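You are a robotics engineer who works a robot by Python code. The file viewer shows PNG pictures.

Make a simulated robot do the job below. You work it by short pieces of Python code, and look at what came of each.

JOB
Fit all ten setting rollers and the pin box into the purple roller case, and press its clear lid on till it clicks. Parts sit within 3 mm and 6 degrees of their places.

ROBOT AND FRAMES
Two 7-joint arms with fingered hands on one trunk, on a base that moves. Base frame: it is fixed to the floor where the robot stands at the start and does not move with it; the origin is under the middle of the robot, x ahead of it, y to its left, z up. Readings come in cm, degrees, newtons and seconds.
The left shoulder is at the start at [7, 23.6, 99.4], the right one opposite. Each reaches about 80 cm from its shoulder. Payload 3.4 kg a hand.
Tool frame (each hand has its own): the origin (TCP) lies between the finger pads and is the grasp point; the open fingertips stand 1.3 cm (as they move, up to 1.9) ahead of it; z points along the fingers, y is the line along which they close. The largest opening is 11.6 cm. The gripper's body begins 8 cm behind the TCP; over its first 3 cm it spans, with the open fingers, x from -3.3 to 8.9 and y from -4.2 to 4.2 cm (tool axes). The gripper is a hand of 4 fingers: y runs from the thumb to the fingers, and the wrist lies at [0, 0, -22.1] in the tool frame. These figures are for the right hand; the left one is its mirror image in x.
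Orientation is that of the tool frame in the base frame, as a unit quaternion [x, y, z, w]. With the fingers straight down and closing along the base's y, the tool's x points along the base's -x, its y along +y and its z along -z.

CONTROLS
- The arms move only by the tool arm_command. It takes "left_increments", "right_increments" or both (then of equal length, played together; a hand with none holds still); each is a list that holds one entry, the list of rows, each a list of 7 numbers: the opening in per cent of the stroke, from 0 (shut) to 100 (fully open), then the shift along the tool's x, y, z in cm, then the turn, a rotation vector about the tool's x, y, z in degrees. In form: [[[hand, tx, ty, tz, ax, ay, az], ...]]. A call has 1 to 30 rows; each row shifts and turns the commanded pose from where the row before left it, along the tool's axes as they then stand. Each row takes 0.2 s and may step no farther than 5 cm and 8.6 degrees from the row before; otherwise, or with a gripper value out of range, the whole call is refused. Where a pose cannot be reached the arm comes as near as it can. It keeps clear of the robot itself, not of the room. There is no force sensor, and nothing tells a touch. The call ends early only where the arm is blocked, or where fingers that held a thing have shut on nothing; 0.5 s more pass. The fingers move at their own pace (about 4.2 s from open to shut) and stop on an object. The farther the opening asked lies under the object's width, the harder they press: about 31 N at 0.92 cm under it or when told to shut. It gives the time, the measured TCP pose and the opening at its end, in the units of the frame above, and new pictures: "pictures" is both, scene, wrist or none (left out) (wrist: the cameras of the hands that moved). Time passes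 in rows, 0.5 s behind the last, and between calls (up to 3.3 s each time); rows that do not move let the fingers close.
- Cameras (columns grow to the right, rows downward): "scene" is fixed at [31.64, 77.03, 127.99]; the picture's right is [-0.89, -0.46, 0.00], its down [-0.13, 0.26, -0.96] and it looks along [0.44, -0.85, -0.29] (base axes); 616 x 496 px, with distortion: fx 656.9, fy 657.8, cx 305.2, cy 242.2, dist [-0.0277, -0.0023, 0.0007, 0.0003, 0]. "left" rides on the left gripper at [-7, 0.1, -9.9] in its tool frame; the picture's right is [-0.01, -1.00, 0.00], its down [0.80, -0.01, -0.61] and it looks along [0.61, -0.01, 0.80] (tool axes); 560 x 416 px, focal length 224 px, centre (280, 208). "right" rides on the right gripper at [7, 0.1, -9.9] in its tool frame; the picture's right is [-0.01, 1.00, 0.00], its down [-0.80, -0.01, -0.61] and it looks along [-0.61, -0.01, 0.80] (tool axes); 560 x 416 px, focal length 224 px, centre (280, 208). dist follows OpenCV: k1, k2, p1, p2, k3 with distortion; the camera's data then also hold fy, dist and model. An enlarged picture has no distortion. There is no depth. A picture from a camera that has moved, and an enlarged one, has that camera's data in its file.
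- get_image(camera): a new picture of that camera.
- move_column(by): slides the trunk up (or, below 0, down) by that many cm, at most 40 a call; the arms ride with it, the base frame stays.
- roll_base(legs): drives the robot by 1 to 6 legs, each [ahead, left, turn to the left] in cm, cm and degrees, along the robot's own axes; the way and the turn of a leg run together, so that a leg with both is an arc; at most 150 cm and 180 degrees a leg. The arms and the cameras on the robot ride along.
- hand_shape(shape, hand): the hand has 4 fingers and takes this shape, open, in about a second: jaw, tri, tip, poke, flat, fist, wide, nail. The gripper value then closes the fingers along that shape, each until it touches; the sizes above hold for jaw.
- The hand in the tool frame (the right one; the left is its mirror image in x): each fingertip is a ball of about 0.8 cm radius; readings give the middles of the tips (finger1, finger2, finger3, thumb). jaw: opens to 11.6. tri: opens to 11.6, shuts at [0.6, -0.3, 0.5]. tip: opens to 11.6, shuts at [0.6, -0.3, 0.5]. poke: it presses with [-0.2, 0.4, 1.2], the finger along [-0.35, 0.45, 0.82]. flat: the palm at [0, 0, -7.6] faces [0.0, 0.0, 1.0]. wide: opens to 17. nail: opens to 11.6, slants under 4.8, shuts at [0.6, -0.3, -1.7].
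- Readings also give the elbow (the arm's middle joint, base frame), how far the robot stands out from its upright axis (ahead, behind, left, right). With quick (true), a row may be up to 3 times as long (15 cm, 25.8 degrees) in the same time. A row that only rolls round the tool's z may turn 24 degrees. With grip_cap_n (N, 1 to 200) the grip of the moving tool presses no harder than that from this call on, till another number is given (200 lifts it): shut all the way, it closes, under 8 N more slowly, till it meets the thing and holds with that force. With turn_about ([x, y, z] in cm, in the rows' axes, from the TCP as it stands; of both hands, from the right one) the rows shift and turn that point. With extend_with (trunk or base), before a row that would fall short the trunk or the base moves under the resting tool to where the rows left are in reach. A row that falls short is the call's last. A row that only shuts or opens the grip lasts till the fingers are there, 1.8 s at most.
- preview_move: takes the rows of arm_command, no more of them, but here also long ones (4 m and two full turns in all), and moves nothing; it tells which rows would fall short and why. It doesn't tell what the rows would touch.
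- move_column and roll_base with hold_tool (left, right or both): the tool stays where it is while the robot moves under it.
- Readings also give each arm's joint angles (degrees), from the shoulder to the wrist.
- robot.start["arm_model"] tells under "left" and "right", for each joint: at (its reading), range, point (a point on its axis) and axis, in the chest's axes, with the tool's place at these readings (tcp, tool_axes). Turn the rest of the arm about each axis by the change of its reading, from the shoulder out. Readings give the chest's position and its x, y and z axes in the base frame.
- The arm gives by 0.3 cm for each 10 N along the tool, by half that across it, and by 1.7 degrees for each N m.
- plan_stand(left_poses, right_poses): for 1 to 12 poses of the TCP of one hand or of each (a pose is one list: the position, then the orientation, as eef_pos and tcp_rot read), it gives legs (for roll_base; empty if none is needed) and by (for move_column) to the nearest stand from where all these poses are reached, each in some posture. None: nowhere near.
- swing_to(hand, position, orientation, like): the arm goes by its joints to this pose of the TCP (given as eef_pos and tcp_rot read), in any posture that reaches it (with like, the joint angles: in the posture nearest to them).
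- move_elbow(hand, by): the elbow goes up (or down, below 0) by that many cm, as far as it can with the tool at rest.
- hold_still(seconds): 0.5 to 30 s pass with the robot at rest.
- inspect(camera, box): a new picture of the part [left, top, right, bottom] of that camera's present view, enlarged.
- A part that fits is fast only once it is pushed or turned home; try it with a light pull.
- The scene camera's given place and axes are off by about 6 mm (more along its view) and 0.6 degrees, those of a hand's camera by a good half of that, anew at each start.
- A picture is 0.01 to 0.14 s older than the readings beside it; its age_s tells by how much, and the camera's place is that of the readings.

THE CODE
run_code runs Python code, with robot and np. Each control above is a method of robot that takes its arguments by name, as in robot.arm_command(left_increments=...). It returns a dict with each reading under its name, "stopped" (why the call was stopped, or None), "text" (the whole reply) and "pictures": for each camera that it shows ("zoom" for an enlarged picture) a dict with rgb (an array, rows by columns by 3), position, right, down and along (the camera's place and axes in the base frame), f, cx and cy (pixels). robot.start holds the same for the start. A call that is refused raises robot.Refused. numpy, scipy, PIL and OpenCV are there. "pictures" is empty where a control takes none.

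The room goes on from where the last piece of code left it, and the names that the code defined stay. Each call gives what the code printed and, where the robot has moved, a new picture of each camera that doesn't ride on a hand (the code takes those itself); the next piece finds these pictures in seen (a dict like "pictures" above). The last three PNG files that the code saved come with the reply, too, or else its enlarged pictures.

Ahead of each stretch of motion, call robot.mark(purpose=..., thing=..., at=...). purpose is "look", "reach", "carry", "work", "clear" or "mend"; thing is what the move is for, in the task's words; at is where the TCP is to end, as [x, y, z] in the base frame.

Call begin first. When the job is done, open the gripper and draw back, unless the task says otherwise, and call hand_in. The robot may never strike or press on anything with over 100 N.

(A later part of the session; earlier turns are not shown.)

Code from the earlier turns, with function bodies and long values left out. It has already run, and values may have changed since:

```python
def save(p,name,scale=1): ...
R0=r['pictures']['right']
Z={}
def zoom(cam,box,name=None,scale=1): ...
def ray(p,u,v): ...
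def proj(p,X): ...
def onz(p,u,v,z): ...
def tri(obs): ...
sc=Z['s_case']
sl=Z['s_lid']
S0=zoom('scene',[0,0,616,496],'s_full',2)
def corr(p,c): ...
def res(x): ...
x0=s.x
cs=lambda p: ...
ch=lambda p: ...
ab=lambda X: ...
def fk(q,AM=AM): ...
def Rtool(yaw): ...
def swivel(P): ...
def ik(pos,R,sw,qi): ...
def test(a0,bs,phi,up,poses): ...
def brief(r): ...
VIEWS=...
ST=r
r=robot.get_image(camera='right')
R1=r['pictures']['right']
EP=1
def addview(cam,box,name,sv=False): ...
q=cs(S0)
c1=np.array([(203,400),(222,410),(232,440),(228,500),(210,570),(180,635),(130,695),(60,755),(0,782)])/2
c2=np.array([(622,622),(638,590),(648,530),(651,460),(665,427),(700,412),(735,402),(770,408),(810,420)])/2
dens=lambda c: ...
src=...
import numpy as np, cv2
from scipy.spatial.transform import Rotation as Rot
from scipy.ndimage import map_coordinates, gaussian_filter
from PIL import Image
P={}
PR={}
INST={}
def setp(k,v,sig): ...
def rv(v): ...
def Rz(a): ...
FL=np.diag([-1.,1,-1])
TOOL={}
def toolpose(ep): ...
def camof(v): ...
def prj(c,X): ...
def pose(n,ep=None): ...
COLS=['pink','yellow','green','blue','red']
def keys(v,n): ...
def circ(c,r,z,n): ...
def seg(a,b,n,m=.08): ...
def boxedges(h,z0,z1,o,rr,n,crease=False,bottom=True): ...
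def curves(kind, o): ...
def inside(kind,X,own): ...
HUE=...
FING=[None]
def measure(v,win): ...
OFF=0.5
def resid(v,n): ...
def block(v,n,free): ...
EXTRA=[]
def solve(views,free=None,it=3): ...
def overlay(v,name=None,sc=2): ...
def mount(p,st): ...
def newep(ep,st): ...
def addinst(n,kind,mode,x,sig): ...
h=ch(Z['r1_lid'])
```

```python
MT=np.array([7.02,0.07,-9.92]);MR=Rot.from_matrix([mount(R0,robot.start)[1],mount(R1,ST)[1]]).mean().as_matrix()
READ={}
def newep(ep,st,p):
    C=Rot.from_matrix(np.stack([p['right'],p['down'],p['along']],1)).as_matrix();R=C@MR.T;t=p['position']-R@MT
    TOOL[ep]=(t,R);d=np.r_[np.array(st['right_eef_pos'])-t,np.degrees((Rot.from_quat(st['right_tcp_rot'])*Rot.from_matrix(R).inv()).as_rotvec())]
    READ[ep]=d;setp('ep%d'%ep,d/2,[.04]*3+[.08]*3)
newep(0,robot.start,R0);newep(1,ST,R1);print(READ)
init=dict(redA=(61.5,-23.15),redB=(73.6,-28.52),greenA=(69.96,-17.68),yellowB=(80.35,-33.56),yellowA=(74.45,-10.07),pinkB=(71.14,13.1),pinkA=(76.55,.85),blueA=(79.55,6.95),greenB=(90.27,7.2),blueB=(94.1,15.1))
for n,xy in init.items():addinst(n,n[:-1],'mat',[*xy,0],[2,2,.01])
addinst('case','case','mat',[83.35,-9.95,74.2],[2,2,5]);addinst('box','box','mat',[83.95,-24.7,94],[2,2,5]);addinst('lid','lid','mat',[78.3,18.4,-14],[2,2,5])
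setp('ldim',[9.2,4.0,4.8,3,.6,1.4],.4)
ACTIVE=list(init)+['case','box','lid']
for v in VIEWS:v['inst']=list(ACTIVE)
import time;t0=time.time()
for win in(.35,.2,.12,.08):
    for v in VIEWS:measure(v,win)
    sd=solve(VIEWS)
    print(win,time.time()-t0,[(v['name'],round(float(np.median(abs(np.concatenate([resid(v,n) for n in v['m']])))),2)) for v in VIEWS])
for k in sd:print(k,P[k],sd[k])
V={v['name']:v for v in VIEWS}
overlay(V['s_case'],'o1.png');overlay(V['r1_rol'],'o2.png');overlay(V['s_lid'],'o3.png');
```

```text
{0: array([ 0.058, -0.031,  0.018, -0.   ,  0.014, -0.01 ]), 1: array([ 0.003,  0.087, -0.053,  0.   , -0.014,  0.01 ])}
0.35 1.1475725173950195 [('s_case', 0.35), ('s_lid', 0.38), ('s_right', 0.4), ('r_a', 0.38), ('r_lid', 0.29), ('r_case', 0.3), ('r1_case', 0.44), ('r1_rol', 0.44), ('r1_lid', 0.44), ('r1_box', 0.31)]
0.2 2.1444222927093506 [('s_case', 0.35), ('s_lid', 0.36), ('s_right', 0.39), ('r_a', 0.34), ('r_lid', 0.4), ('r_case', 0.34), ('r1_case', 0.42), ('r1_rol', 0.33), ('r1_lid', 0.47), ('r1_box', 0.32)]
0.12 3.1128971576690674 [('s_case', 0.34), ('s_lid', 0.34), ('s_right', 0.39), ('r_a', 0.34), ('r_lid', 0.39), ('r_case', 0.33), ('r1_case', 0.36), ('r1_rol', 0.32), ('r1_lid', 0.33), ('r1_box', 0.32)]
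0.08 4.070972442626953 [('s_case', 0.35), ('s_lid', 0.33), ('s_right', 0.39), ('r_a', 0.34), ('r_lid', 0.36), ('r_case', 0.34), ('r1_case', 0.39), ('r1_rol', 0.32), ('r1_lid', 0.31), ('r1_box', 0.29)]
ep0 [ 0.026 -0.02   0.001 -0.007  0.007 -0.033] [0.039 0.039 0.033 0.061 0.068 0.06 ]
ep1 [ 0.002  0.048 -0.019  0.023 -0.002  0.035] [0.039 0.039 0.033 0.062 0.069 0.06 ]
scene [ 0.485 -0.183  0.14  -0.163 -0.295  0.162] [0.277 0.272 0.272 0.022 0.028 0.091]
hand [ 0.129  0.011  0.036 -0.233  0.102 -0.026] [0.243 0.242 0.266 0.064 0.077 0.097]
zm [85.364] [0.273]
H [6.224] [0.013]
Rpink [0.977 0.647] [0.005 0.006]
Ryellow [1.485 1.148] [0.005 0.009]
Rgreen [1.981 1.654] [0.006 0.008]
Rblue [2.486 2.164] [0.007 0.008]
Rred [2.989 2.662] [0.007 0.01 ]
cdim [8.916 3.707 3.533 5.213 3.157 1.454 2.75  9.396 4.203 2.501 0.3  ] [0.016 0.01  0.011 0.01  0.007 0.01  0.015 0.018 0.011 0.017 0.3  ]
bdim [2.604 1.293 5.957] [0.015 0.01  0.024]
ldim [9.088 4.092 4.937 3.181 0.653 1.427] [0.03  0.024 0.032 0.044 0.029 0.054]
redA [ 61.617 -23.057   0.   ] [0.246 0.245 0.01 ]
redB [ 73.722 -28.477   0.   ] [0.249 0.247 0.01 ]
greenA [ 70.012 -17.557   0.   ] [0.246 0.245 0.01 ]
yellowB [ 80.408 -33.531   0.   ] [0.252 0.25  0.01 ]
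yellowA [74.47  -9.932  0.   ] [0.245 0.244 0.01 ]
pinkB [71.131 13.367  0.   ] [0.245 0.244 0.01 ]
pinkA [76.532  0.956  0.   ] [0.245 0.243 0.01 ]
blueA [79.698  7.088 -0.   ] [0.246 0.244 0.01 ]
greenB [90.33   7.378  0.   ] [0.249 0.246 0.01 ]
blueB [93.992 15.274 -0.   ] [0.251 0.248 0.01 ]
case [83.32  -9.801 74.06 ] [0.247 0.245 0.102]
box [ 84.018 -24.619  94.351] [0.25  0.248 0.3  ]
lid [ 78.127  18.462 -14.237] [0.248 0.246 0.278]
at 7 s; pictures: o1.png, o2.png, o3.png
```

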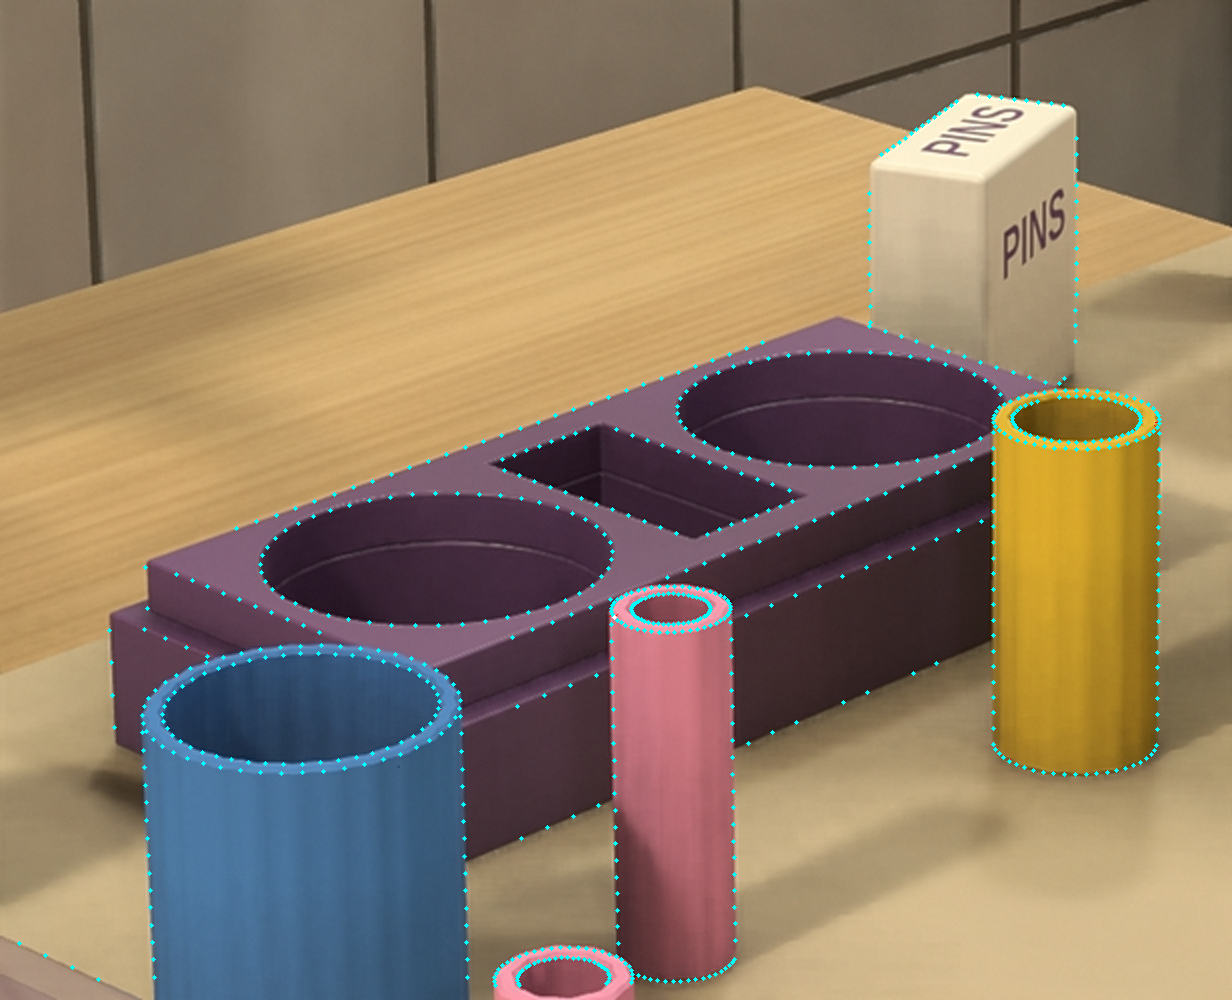

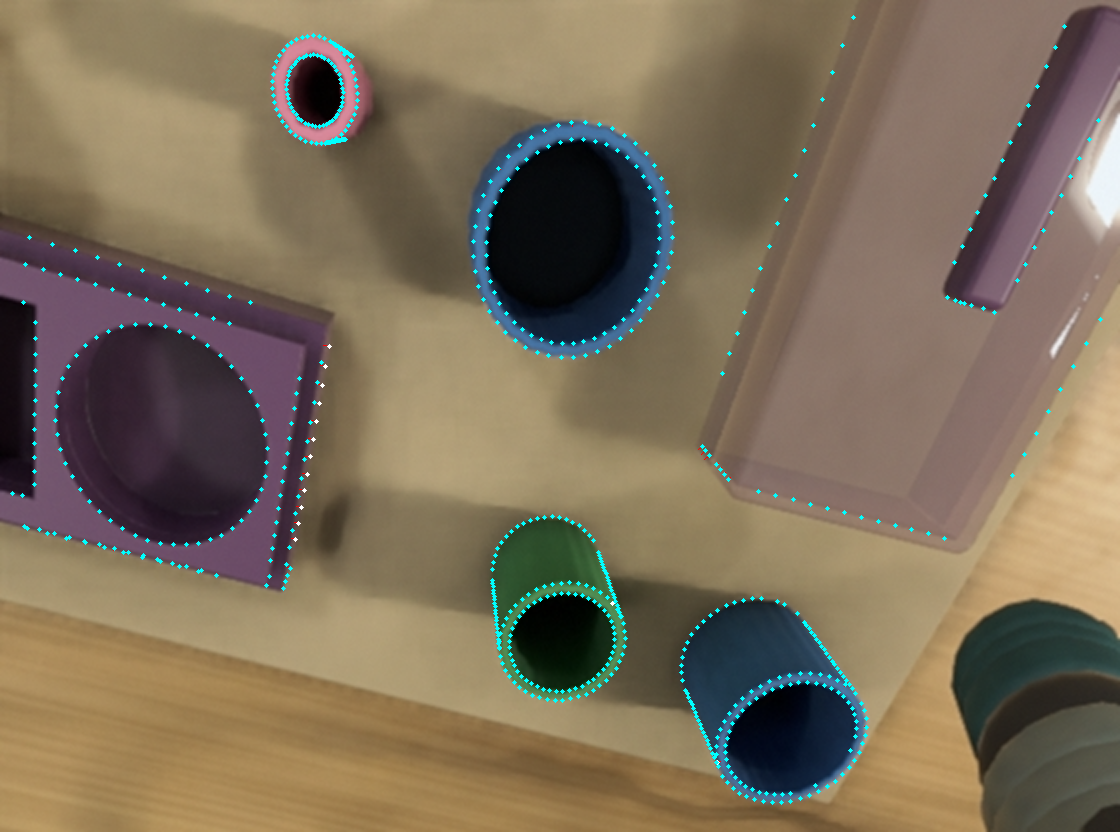

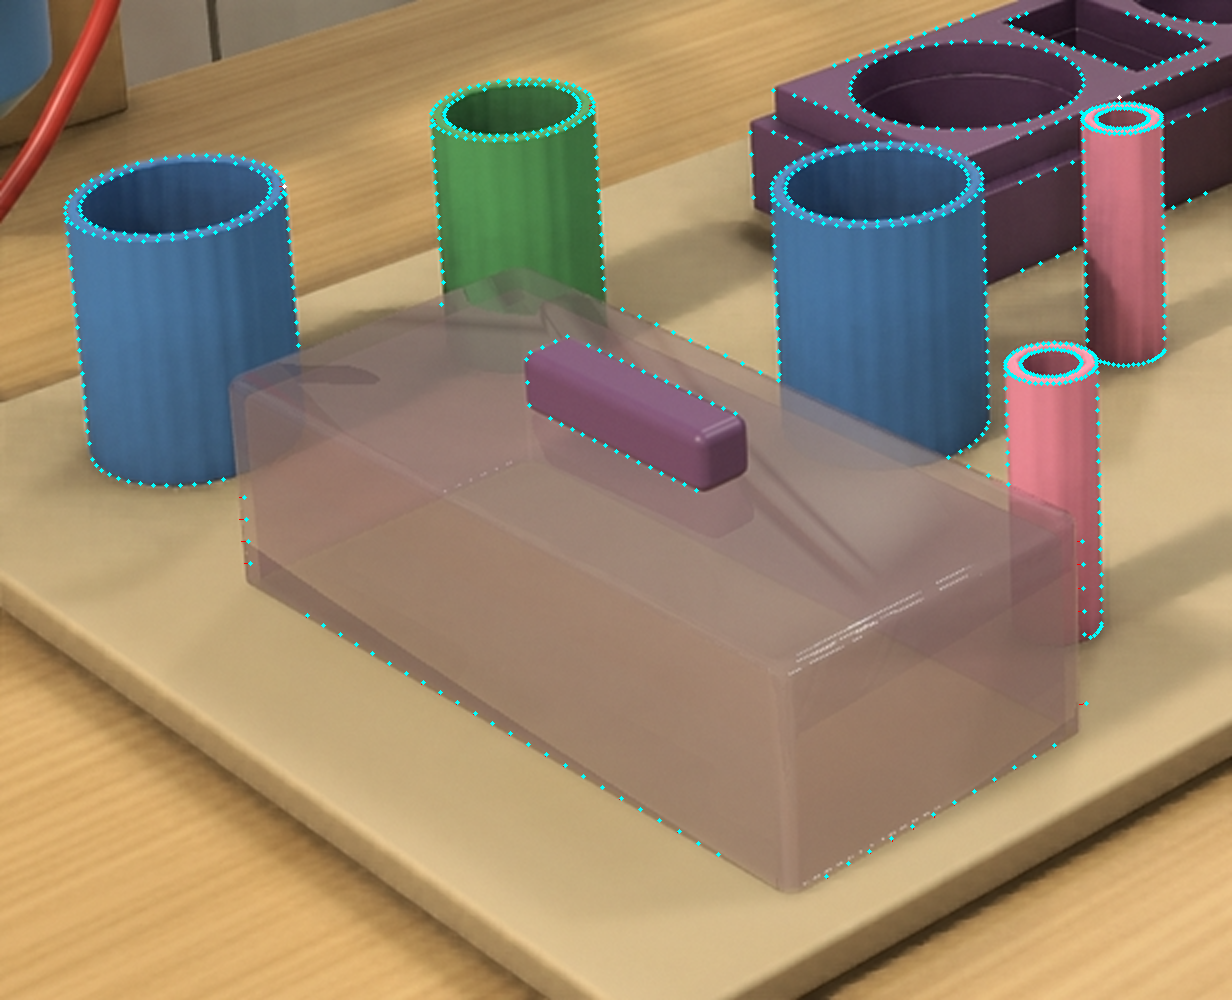

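```python
from scipy.spatial.transform import Slerp
pct=lambda w:float(np.clip(w/11.6*100,0,100))
def rows_of(poses,start):
    t,R=start;out=[]
    for p,Q,w in poses:
        out.append([pct(w),*map(float,R.T@(np.array(p)-t)),*map(float,np.degrees(Rot.from_matrix(R.T@Q).as_rotvec()))]);t,R=np.array(p,float),Q
    return out
def ease(n,a=.3):
    s=(np.arange(n)+.5)/n;v=np.minimum(1,np.minimum(s,1-s)/a);return np.cumsum(v)/v.sum()
def line(start,p,Q,w,n=None,v=3.5,a=.3):
    t,R=start;p=np.array(p,float);rvv=Rot.from_matrix(Q@R.T).as_rotvec()
    if n is None:n=int(np.ceil(max(np.linalg.norm(p-t)/v,np.degrees(np.linalg.norm(rvv))/8.2,1)/(1-a)))
    return [(t+(p-t)*s,Rot.from_rotvec(rvv*s).as_matrix()@R,w) for s in ease(n,a)]
LOG=[]
def go(poses,start=None,**kw):
    global ST,EP,RAW
    start=start or toolpose(EP);rows=rows_of(poses,start)
    r=robot.arm_command(right_increments=[rows],pictures='wrist',**kw);ST=r;EP+=1;RAW=r['pictures']['right'];newep(EP,r,RAW);brief(r)
    t,R=TOOL[EP];e=np.r_[t-poses[-1][0],np.degrees(Rot.from_matrix(R@poses[-1][1].T).as_rotvec())];LOG.append((EP,e));print('   ep',EP,'rows',len(rows),'miss',e,'read-cam',READ[EP][:3])
    return r
def prev(poses,start=None):
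    r=robot.preview_move(right_increments=[rows_of(poses,start or toolpose(EP))]);return r
b=P['box'];ps=line(toolpose(EP),[b[0],b[1],95.0],Rtool(b[2]),4.4)
r=prev(ps);print(r)
```

```text
{'stopped': None, 'text': 'every row is in reach\nright fingertips at the last pose, as now bent (base frame): [[77.5, -27.0, 94.5], [77.3, -23.2, 94.5], [90.4, -22.2, 94.5], [90.7, -26.0, 94.5]]', 'every row is in reach': '', 'right fingertips at the last pose, as now bent (base frame)': [[77.5, -27.0, 94.5], [77.3, -23.2, 94.5], [90.4, -22.2, 94.5], [90.7, -26.0, 94.5]], 'pictures': {}}
at 7 s; pictures: scene
```

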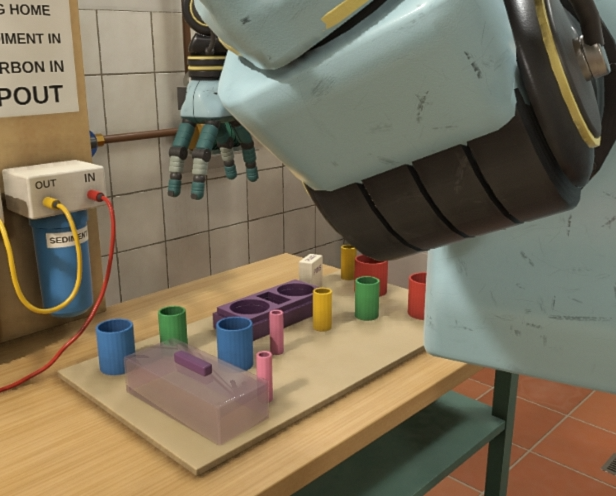

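```python
robot.mark(purpose='reach',thing='pin box',at=[float(b[0]),float(b[1]),90.4])
go(ps)
save(RAW,'raw.png',2)
def boxfor(cam,X,m=6,minw=None):
    base=RAW if cam=='right' else dict(S0,f=657.3,cx=305.2,cy=242.2)
    c=camof(dict(cam=cam,p=base,ep=EP));u=prj(c,np.array(X));l,t=u.min(0)-m;r_,b_=u.max(0)+m
    W,Hh=(560,416) if cam=='right' else (616,496)
    return [max(0,l),max(0,t),min(W,r_),min(Hh,b_)]
def hull(n):
    k=INST[n]['kind'];t,R=pose(n,EP)
    if k in COLS:X=np.r_[circ((0,0),P['R'+k][0],0,12)[0],circ((0,0),P['R'+k][0],6.25,12)[0]]
    else:
        a,b,h={'case':(9.4,4.2,3.5),'box':(2.6,1.3,6),'lid':(9.3,4.1,5)}[k];X=np.array([[i*a,j*b,z] for i in(-1,1) for j in(-1,1) for z in(0,h)])
    return X@R.T+t
def look(cam,names,sv=None,extra=None,m=6):
    X=[hull(n) for n in names]+([np.array(extra)] if extra is not None else [])
    v=addview(cam,boxfor(cam,np.concatenate(X),m),'%s%d_%d'%(cam[0],EP,len(VIEWS)));v['inst']=list(ACTIVE)
    if sv:save(v['p'],sv,2)
    return v
vs=[look('right',['box'],'a.png',m=25),look('scene',['box'],'b.png',extra=[TOOL[EP][0]+[0,0,10]],m=10)]
```

```text
t 11.7 stopped None pos [84.19, -24.57, 94.9] rot [0.732, -0.681, -0.004, 0.001] w 4.35
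   q [95.3, 58.6, -118.6, 53.8, -72.8, 72.7, -12.7] tips [[1.85, 3.06, 0.53], [-1.91, 2.97, 0.53], [-1.94, -3.0, 0.51], [1.88, -3.0, 0.56]] chest [32.55, 28.13, 125.36]
   ep 2 rows 17 miss [ 0.132  0.11  -0.121  0.312  0.145 -0.234] read-cam [ 0.039 -0.061  0.021]
at 12 s; pictures: scene, raw.png, a.png, b.png
```

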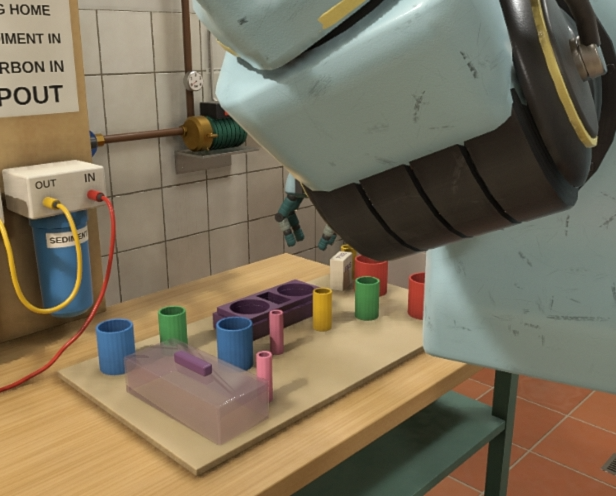

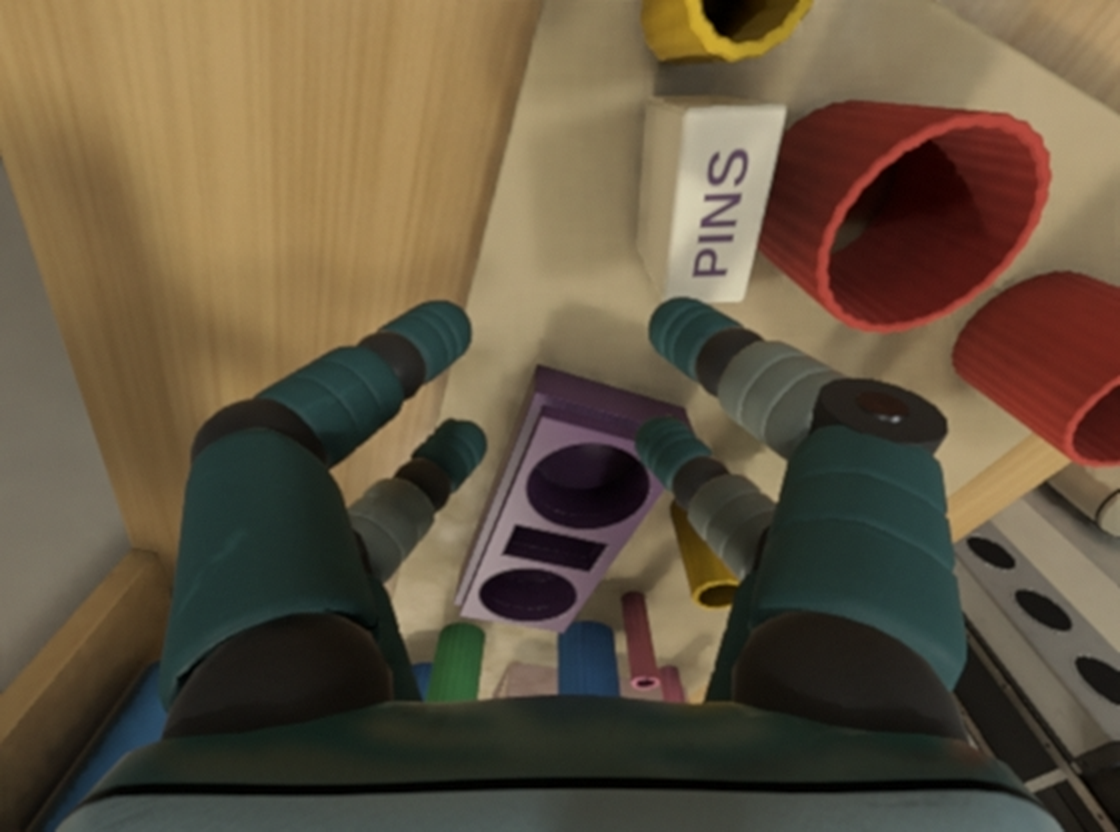

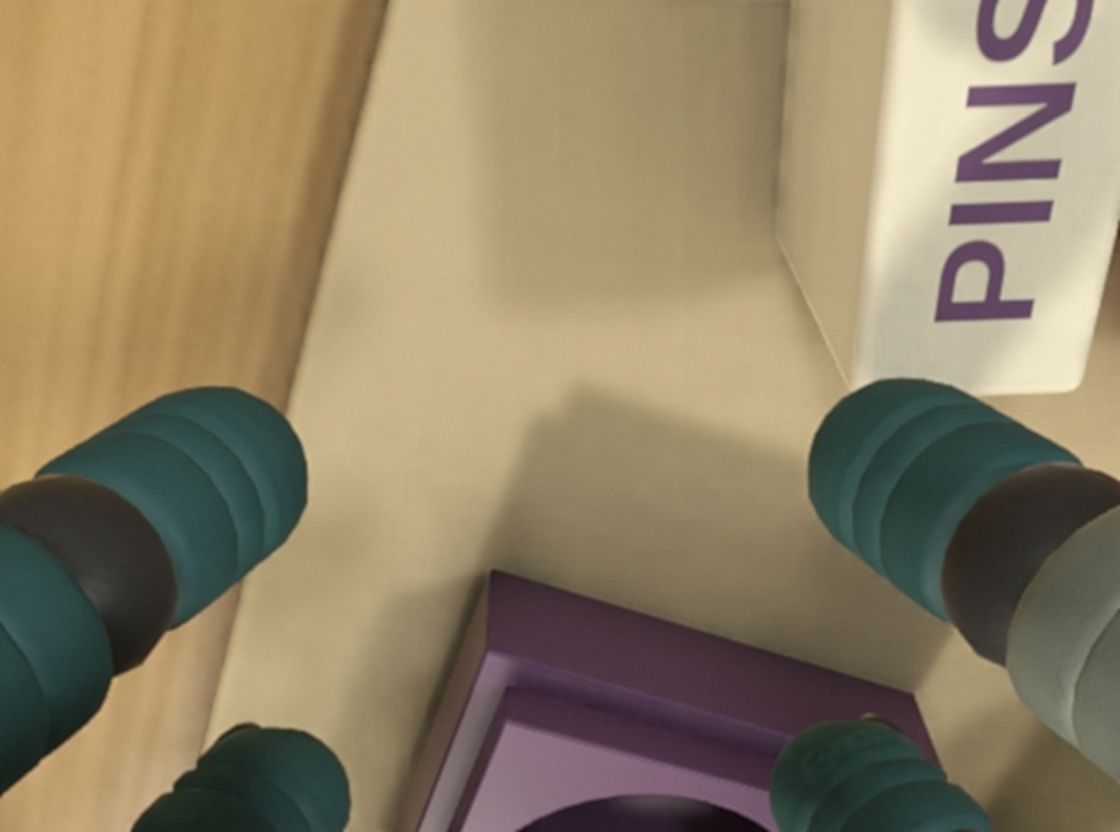

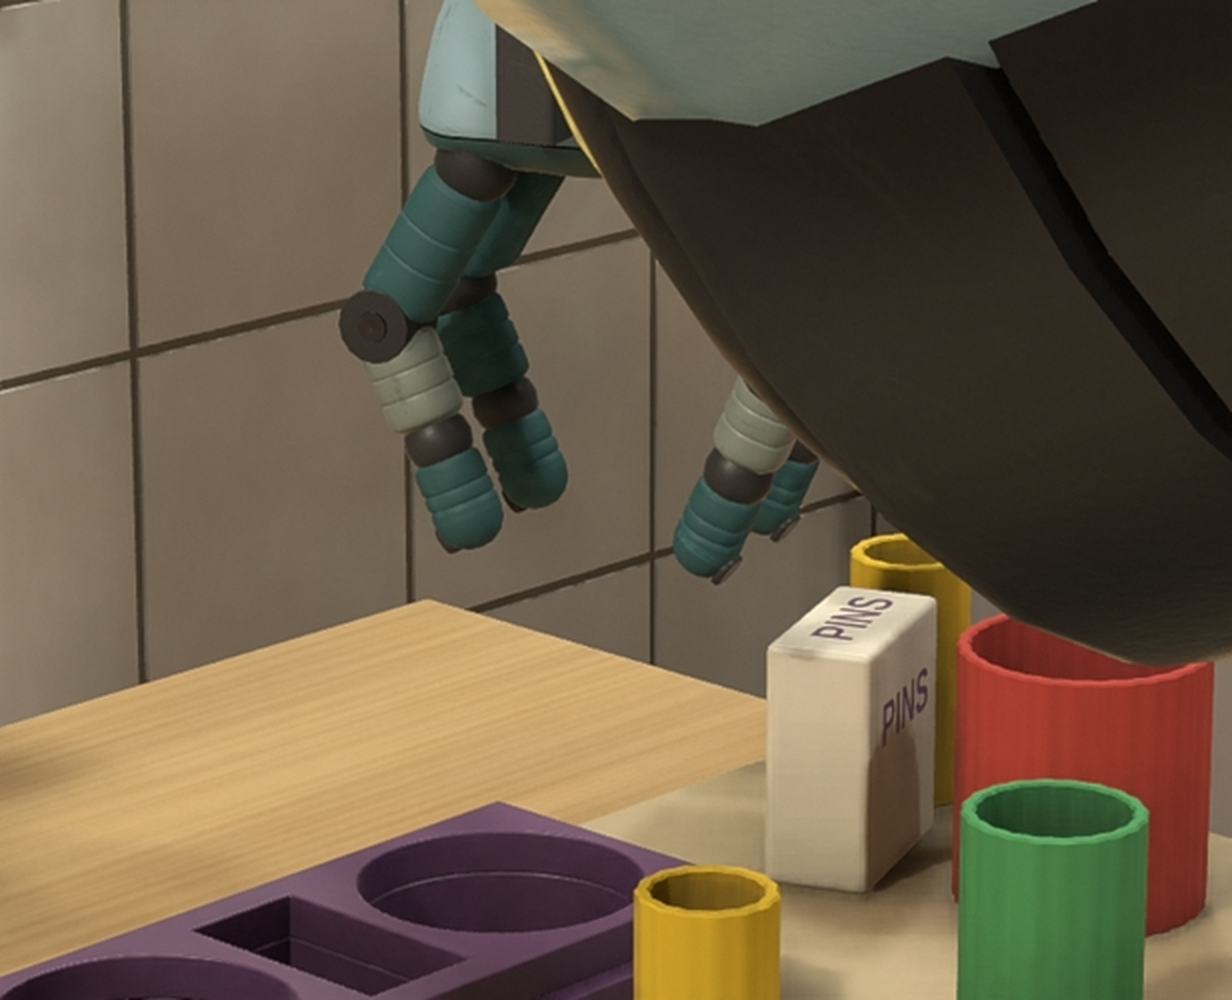

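```python
c=camof(dict(cam='right',p=RAW,ep=EP))
cn=np.array([onz(c,u/2,v/2,91.33) for u,v in[(682,107),(786,104),(744,302),(664,303)]]);print(cn,cn.mean(0))
d=(cn[2]+cn[3]-cn[0]-cn[1]);yaw=np.degrees(np.arctan2(d[1],d[0]));print(yaw)
def swap(old,new):ACTIVE[ACTIVE.index(old)]=new
addinst('box2','box','mat',[*cn.mean(0)[:2],yaw],[2,2,5]);swap('box','box2')
for v in vs:v['inst']=list(ACTIVE)
vs+=[look('right',['box2','redB']),look('right',['case']),look('right',['box2']),look('scene',['case','pinkA','yellowA']),look('scene',['lid','blueB','greenB','pinkB','pinkA'])]
def fingers(st):
    out=[]
    for x,y,z in st['right_fingertips']:
        s=np.sign(y) if abs(y)>.05 else 1;b=np.array([x,s*2.9,-7.2]);tp=np.array([x,y,z]);L1,L2=4.4,5.1
        d=np.linalg.norm(tp-b);u=(tp-b)/d;a=(L1**2-L2**2+d*d)/(2*d);h=np.sqrt(max(L1**2-a*a,0));k=b+a*u+h*s*np.array([0,u[2],-u[1]])
        out+=[(b,k,1.2),(k,tp,1.0)]
    return out
def fing_occ(v,Q):
    t,R=toolpose(v['ep']);q=(Q-t)@R;oc=((abs(q[...,0])<3.4)&(abs(q[...,1])<4.3)&(q[...,2]<-7.3)).any(1)
    for a,b,r in fingers(v['st']):
        d=b-a;s=np.clip((q-a)@d/(d@d),0,1);oc|=(np.linalg.norm(q-a-s[...,None]*d,axis=-1)<r).any(1)
    return oc
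FING[0]=fing_occ
def fit(vs,wins=(.35,.2,.12,.08),free=None,allv=None):
    for win in wins:
        for v in vs:measure(v,win)
        sd=solve(allv or vs,free)
    for v in vs:print('  ',v['name'],{n:(len(v['m'][n][0]),round(float(np.median(abs(resid(v,n)))),2)) for n in v['m']})
    return sd
sd=fit(vs,allv=VIEWS)
for k in sd:print(k,P[k],sd[k])
overlay(vs[2],'o1.png');overlay(vs[3],'o2.png');overlay(vs[1],'o3.png');
```

```text
[[ 81.468 -31.246  91.33 ]
 [ 78.913 -31.466  91.33 ]
 [ 78.339 -26.338  91.33 ]
 [ 80.869 -26.156  91.33 ]] [ 79.897 -28.801  91.33 ]
96.54814539381314
   r2_10 {'case': (43, 0.38), 'box2': (26, 0.19)}
   s2_11 {'redB': (94, 0.39), 'greenA': (118, 0.32), 'yellowB': (59, 0.38), 'yellowA': (101, 0.33), 'case': (145, 0.29), 'box2': (71, 0.28)}
   r2_12 {'redA': (18, 0.95), 'redB': (140, 0.36), 'yellowB': (28, 0.39), 'box2': (62, 0.17)}
   r2_13 {'yellowA': (30, 0.82), 'pinkA': (46, 0.61), 'blueA': (20, 0.21), 'greenB': (27, 0.27), 'case': (187, 0.34)}
   r2_14 {'redB': (50, 0.35), 'box2': (64, 0.14)}
   s2_15 {'yellowA': (159, 0.42), 'pinkB': (108, 0.36), 'pinkA': (153, 0.46), 'blueA': (131, 0.41), 'case': (233, 0.27), 'box2': (16, 0.27), 'lid': (6, 0.19)}
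   s2_16 {'pinkB': (129, 0.21), 'pinkA': (153, 0.44), 'blueA': (132, 0.33), 'greenB': (123, 0.4), 'blueB': (134, 0.38), 'case': (107, 0.2), 'lid': (95, 0.37)}
ep0 [ 0.027 -0.021  0.004  0.013 -0.033 -0.018] [0.038 0.038 0.03  0.055 0.057 0.051]
ep1 [ 0.002  0.047 -0.012  0.045 -0.005  0.046] [0.038 0.039 0.028 0.056 0.066 0.05 ]
scene [ 0.6   -0.246  0.168 -0.144 -0.288  0.185] [0.156 0.141 0.27  0.018 0.022 0.086]
hand [-0.037 -0.009  0.043 -0.219  0.151 -0.024] [0.049 0.048 0.266 0.053 0.057 0.091]
zm [85.364] [0.27]
H [6.224] [0.011]
Rpink [0.983 0.646] [0.004 0.005]
Ryellow [1.484 1.147] [0.004 0.007]
Rgreen [1.982 1.652] [0.005 0.007]
Rblue [2.49  2.161] [0.005 0.007]
Rred [2.986 2.662] [0.006 0.007]
cdim [8.911 3.7   3.531 5.212 3.156 1.452 2.752 9.402 4.201 2.496 0.3  ] [0.014 0.008 0.008 0.009 0.006 0.009 0.012 0.015 0.01  0.013 0.3  ]
bdim [2.6   1.297 5.955] [0.01  0.006 0.018]
ldim [9.095 4.101 4.932 3.182 0.646 1.438] [0.027 0.021 0.027 0.041 0.026 0.046]
redA [ 61.76  -23.075  -0.   ] [0.048 0.049 0.01 ]
redB [ 73.863 -28.49   -0.   ] [0.045 0.047 0.01 ]
greenA [ 70.153 -17.58    0.   ] [0.04  0.041 0.01 ]
yellowB [ 80.546 -33.533  -0.   ] [0.05 0.05 0.01]
yellowA [74.607 -9.955 -0.   ] [0.037 0.038 0.01 ]
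pinkB [71.268 13.331  0.   ] [0.051 0.051 0.01 ]
pinkA [76.673  0.937 -0.   ] [0.04 0.04 0.01]
blueA [79.834  7.061 -0.   ] [0.044 0.043 0.01 ]
greenB [90.462  7.357 -0.   ] [0.047 0.044 0.01 ]
blueB [94.124 15.249  0.   ] [0.057 0.051 0.01 ]
case [83.458 -9.823 74.076] [0.036 0.037 0.095]
box [ 84.158 -24.631  94.439] [0.042 0.045 0.254]
lid [ 78.261  18.439 -14.151] [0.059 0.053 0.238]
ep2 [ 0.018 -0.028  0.001 -0.087  0.089 -0.017] [0.04  0.04  0.029 0.058 0.061 0.051]
box2 [ 79.859 -28.617  95.448] [0.045 0.046 0.277]
at 12 s; pictures: o1.png, o2.png, o3.png
```

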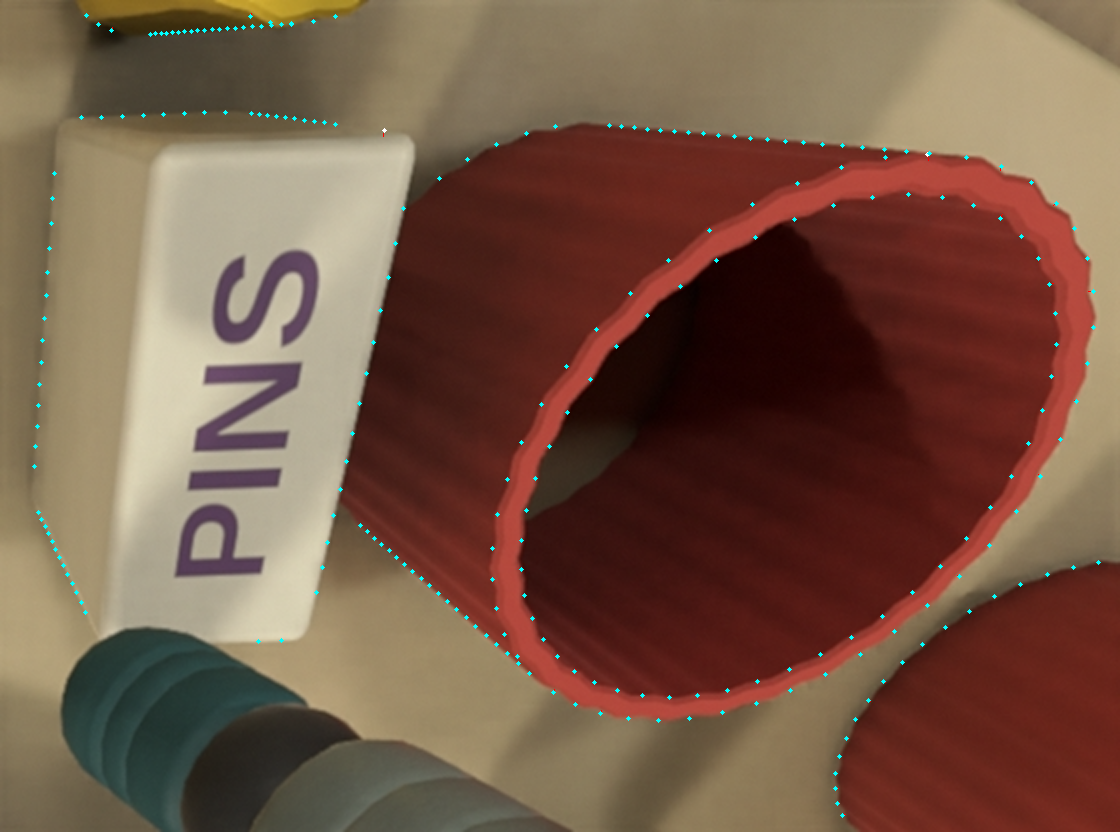

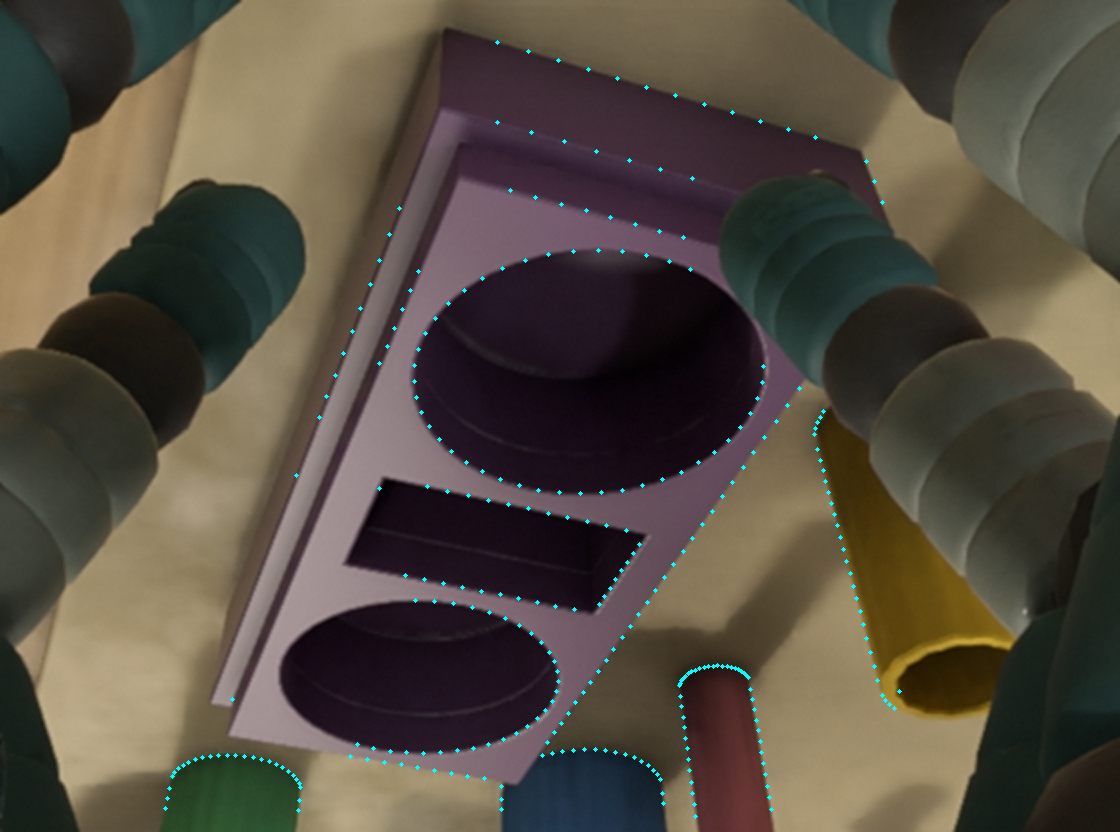

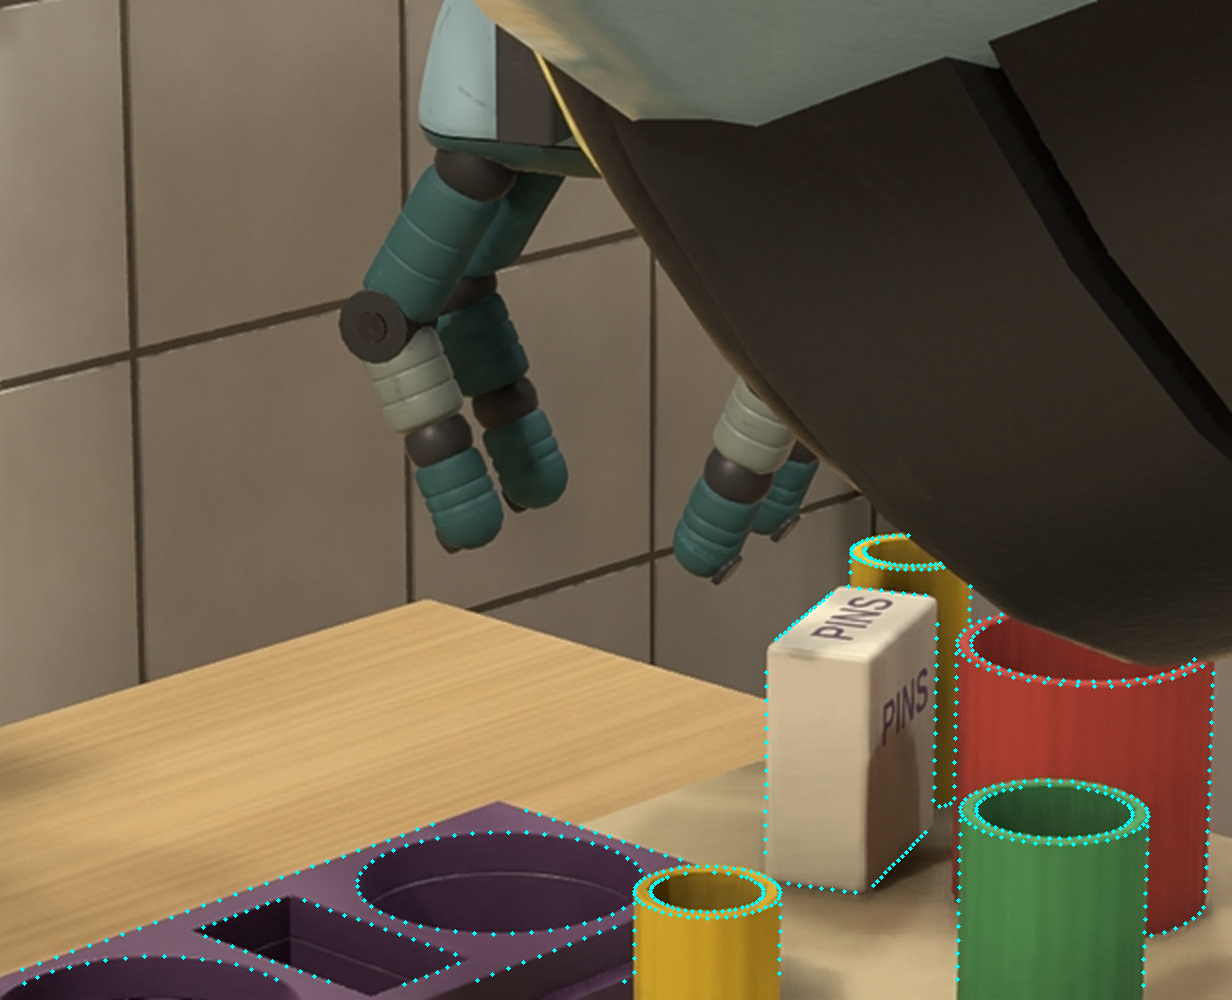

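```python
V={v['name']:v for v in VIEWS}
def well(s,n='case'):
    t,R=pose(n);return t+R@[s*5.2,0,0]
for nm,s,pts in[('r_case',-1,[(350,438),(245,408),(505,365)]),('r1_case',-1,[(205,320),(400,533)]),('r1_case',1,[(716,500),(870,655)]),('r2_13',-1,[(560,378)])]:
    c=camof(V[nm]);zs=np.linspace(-.5,2,251)
    print(nm,[round(zs[np.argmin([abs(np.linalg.norm((onz(c,u/2,v/2,P['zm'][0]+z)-well(s))[:2])-3.15) for z in zs])],2) for u,v in pts])
def drawtips(v,name):
    im=overlay(v);c=camof(v);t,R=toolpose(v['ep'])
    for tp in v['st']['right_fingertips']:
        X=t+R@tp;d=X-c['position'];d/=np.linalg.norm(d);e1=np.cross(d,[0,0,1]);e1/=np.linalg.norm(e1);e2=np.cross(d,e1);a=np.linspace(0,6.28,40)[:,None]
        for u in prj(c,X+.8*(e1*np.cos(a)+e2*np.sin(a))):cv2.circle(im,tuple(int(z) for z in u*2),1,(255,255,0),-1)
    for a,b,r in fingers(v['st']):
        u=prj(c,np.array([t+R@a,t+R@b]))*2;cv2.line(im,tuple(map(int,u[0])),tuple(map(int,u[1])),(255,0,255),1)
    Image.fromarray(im).save(name)
drawtips(vs[1],'o1.png');drawtips(vs[0],'o2.png')
```

```text
r_case [np.float64(0.45), np.float64(0.45), np.float64(0.34)]
r1_case [np.float64(0.47), np.float64(0.28)]
r1_case [np.float64(0.44), np.float64(0.39)]
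r2_13 [np.float64(0.45)]
at 12 s; pictures: o1.png, o2.png
```

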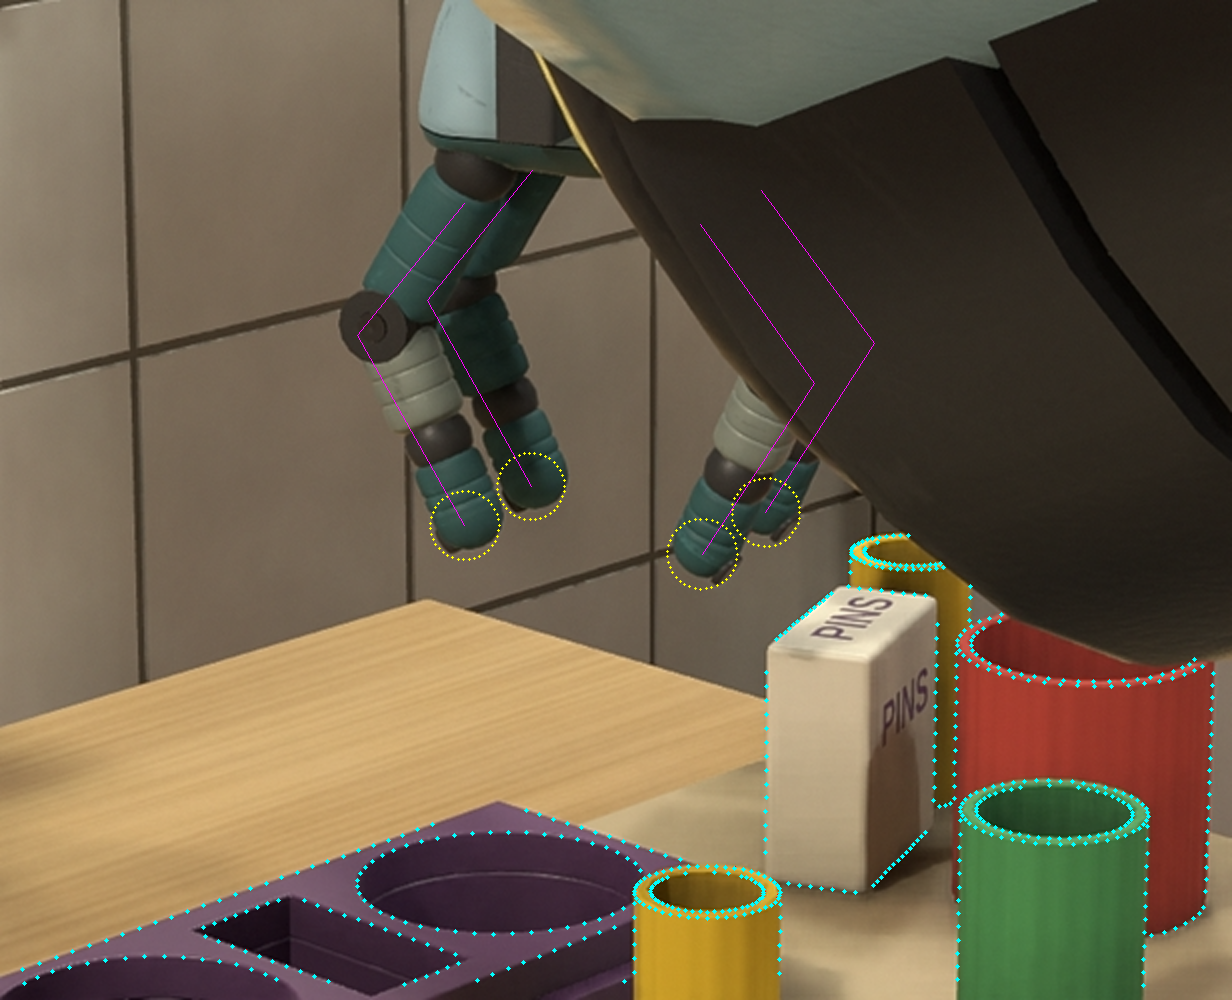

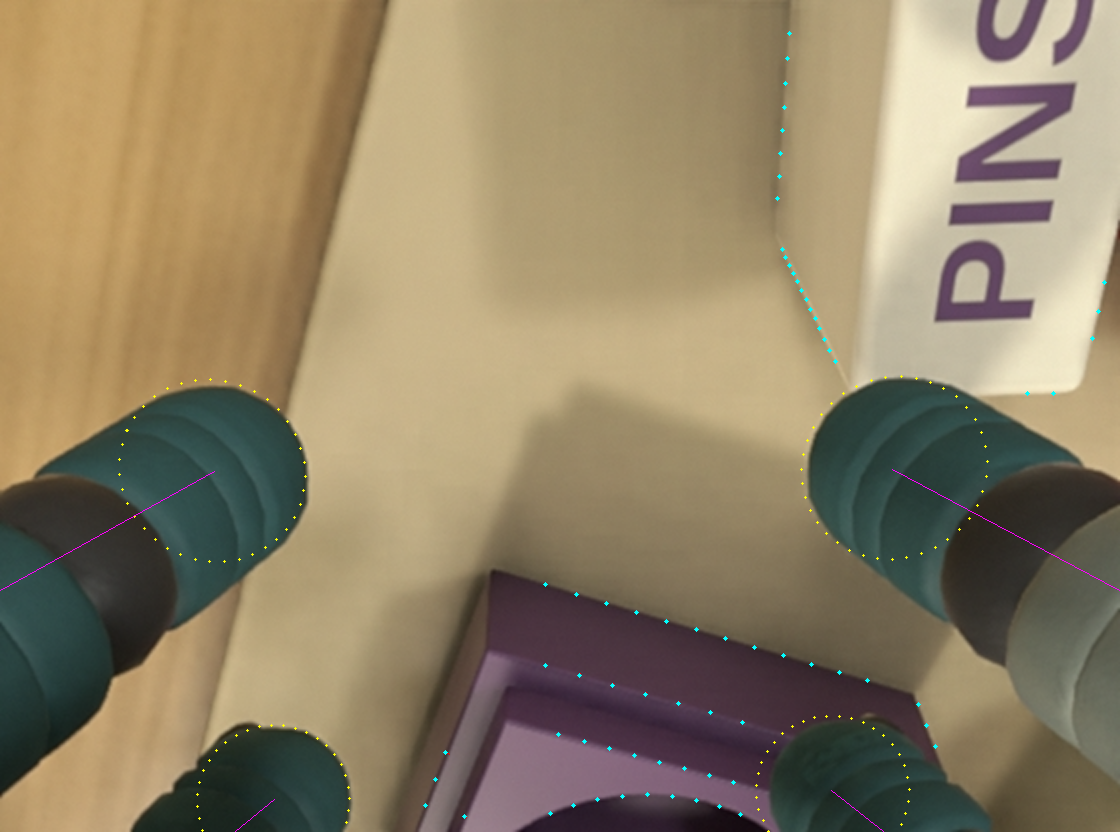

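```python
PR['hand'][0][2]=.18;PR['hand'][1][2]=.03
def fingers(st):
    out=[]
    for (x,y,z),s in zip(st['right_fingertips'],(1,1,-1,-1)):
        b=np.array([x,s*2.75,-7.9]);tp=np.array([x,y,z]);L1,L2=4.35,5.1
        d=np.linalg.norm(tp-b);u=(tp-b)/d;a=(L1**2-L2**2+d*d)/(2*d);h=np.sqrt(max(L1**2-a*a,0));k=b+a*u+h*s*np.array([0,u[2],-u[1]])
        out+=[(b,k,1.15),(k,tp,.95)]
    return out
sd=solve(VIEWS);print(P['zm'],P['hand'],P['scene'],P['pinkA'])
FLOOR=.42;DEPTH=1.3
def grasp_pose(n,yaw,px=0,depth=DEPTH):
    t,R=pose(n);k=INST[n]['kind'];h=6.23 if k in COLS else 5.96
    Q=Rtool(yaw);return t+[0,0,h-depth]-Q@[px,0,.52],Q
def clearance(p,Q,w,skip=()):
    st={'right_fingertips':[[1.9,w/2+.8,.52],[-1.9,w/2+.8,.52],[-1.9,-w/2-.8,.52],[1.9,-w/2-.8,.52]]};pts=[]
    for a,b,r in fingers(st)[1::2]:pts+=list(p+(a+(b-a)*np.linspace(0,1,25)[:,None])@Q.T)
    pts=np.array(pts);out={}
    for n in ACTIVE:
        if n in skip or INST[n]['mode']=='hand':continue
        k=INST[n]['kind'];t,R=pose(n);q=(pts-t)@R
        if k in COLS:d=np.hypot(np.maximum(np.hypot(q[:,0],q[:,1])-P['R'+k][0]-.03,0),np.maximum(q[:,2]-6.25,0))
        else:
            a,b,h={'case':(9.4,4.2,3.55),'box':(2.6,1.3,6),'lid':(9.3,4.1,4.95)}[k];d=np.linalg.norm(np.maximum(abs(q)-[a,b,h],0),axis=1)
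        if d.min()<3:out[n]=round(float(d.min()-.8),2)
    return out
def arc(start,p,Q,w,h=0,**kw):
    ps=line(start,p,Q,w,**kw);L=np.linalg.norm(np.array(p)-start[0])
    return [(a+[0,0,h*np.sin(np.pi*np.linalg.norm(a-start[0])/L)],b,c) for a,b,c in ps]
g,Q=grasp_pose('pinkA',95,-1.9);print(g,clearance(g,Q,3.2))
robot.mark(purpose='reach',thing='pink setting roller',at=g.tolist())
go(arc(toolpose(EP),g+[0,0,3.2],Q,3.2,h=1.5))
vs=[look('right',['pinkA'],m=25),look('right',['pinkA','blueA','case']),look('scene',['pinkA'],m=25),look('scene',['case'])]
sd=fit(vs,free=['ep%d'%EP]);print(P['ep%d'%EP],sd)
save(RAW,'raw.png',2);drawtips(vs[0],'o1.png');drawtips(vs[2],'o2.png')
```

```text
[85.228] [-0.036 -0.009  0.18  -0.219  0.151 -0.023] [ 0.599 -0.245  0.033 -0.144 -0.287  0.185] [76.672  0.937 -0.   ]
[76.838 -0.956 90.678] {'pinkA': 0.59, 'case': 1.37}
t 14.5 stopped None pos [76.48, -0.99, 93.76] rot [0.738, -0.675, 0.001, 0.003] w 3.23
   q [106.2, 60.7, -125.8, 107.9, -89.2, 67.4, 39.1] tips [[1.96, 2.37, 0.44], [-1.87, 2.37, 0.36], [-1.9, -2.37, 0.41], [1.93, -2.39, 0.43]] chest [32.59, 28.23, 125.12]
   ep 3 rows 11 miss [-0.229 -0.093 -0.063 -0.207 -0.016  0.18 ] read-cam [-0.129  0.058 -0.055]
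   r3_17 {'pinkA': (155, 0.67), 'blueA': (31, 0.49)}
   r3_18 {'yellowA': (53, 0.41), 'pinkB': (44, 0.49), 'pinkA': (156, 0.32), 'blueA': (81, 0.32), 'greenB': (39, 0.39), 'blueB': (5, 0.35), 'case': (116, 0.37), 'lid': (10, 0.18)}
   s3_19 {'yellowA': (159, 0.52), 'pinkB': (115, 0.32), 'pinkA': (153, 0.48), 'blueA': (104, 0.51), 'case': (119, 0.28), 'lid': (4, 0.02)}
   s3_20 {'yellowA': (157, 0.42), 'pinkB': (101, 0.35), 'pinkA': (152, 0.42), 'blueA': (131, 0.4), 'case': (143, 0.26), 'box2': (16, 0.94), 'lid': (4, 0.09)}
[-0.005  0.185 -0.029 -0.076 -0.008 -0.111] {'ep3': array([0.007, 0.008, 0.012, 0.056, 0.055, 0.034])}
at 15 s; pictures: scene, raw.png, o1.png, o2.png
```

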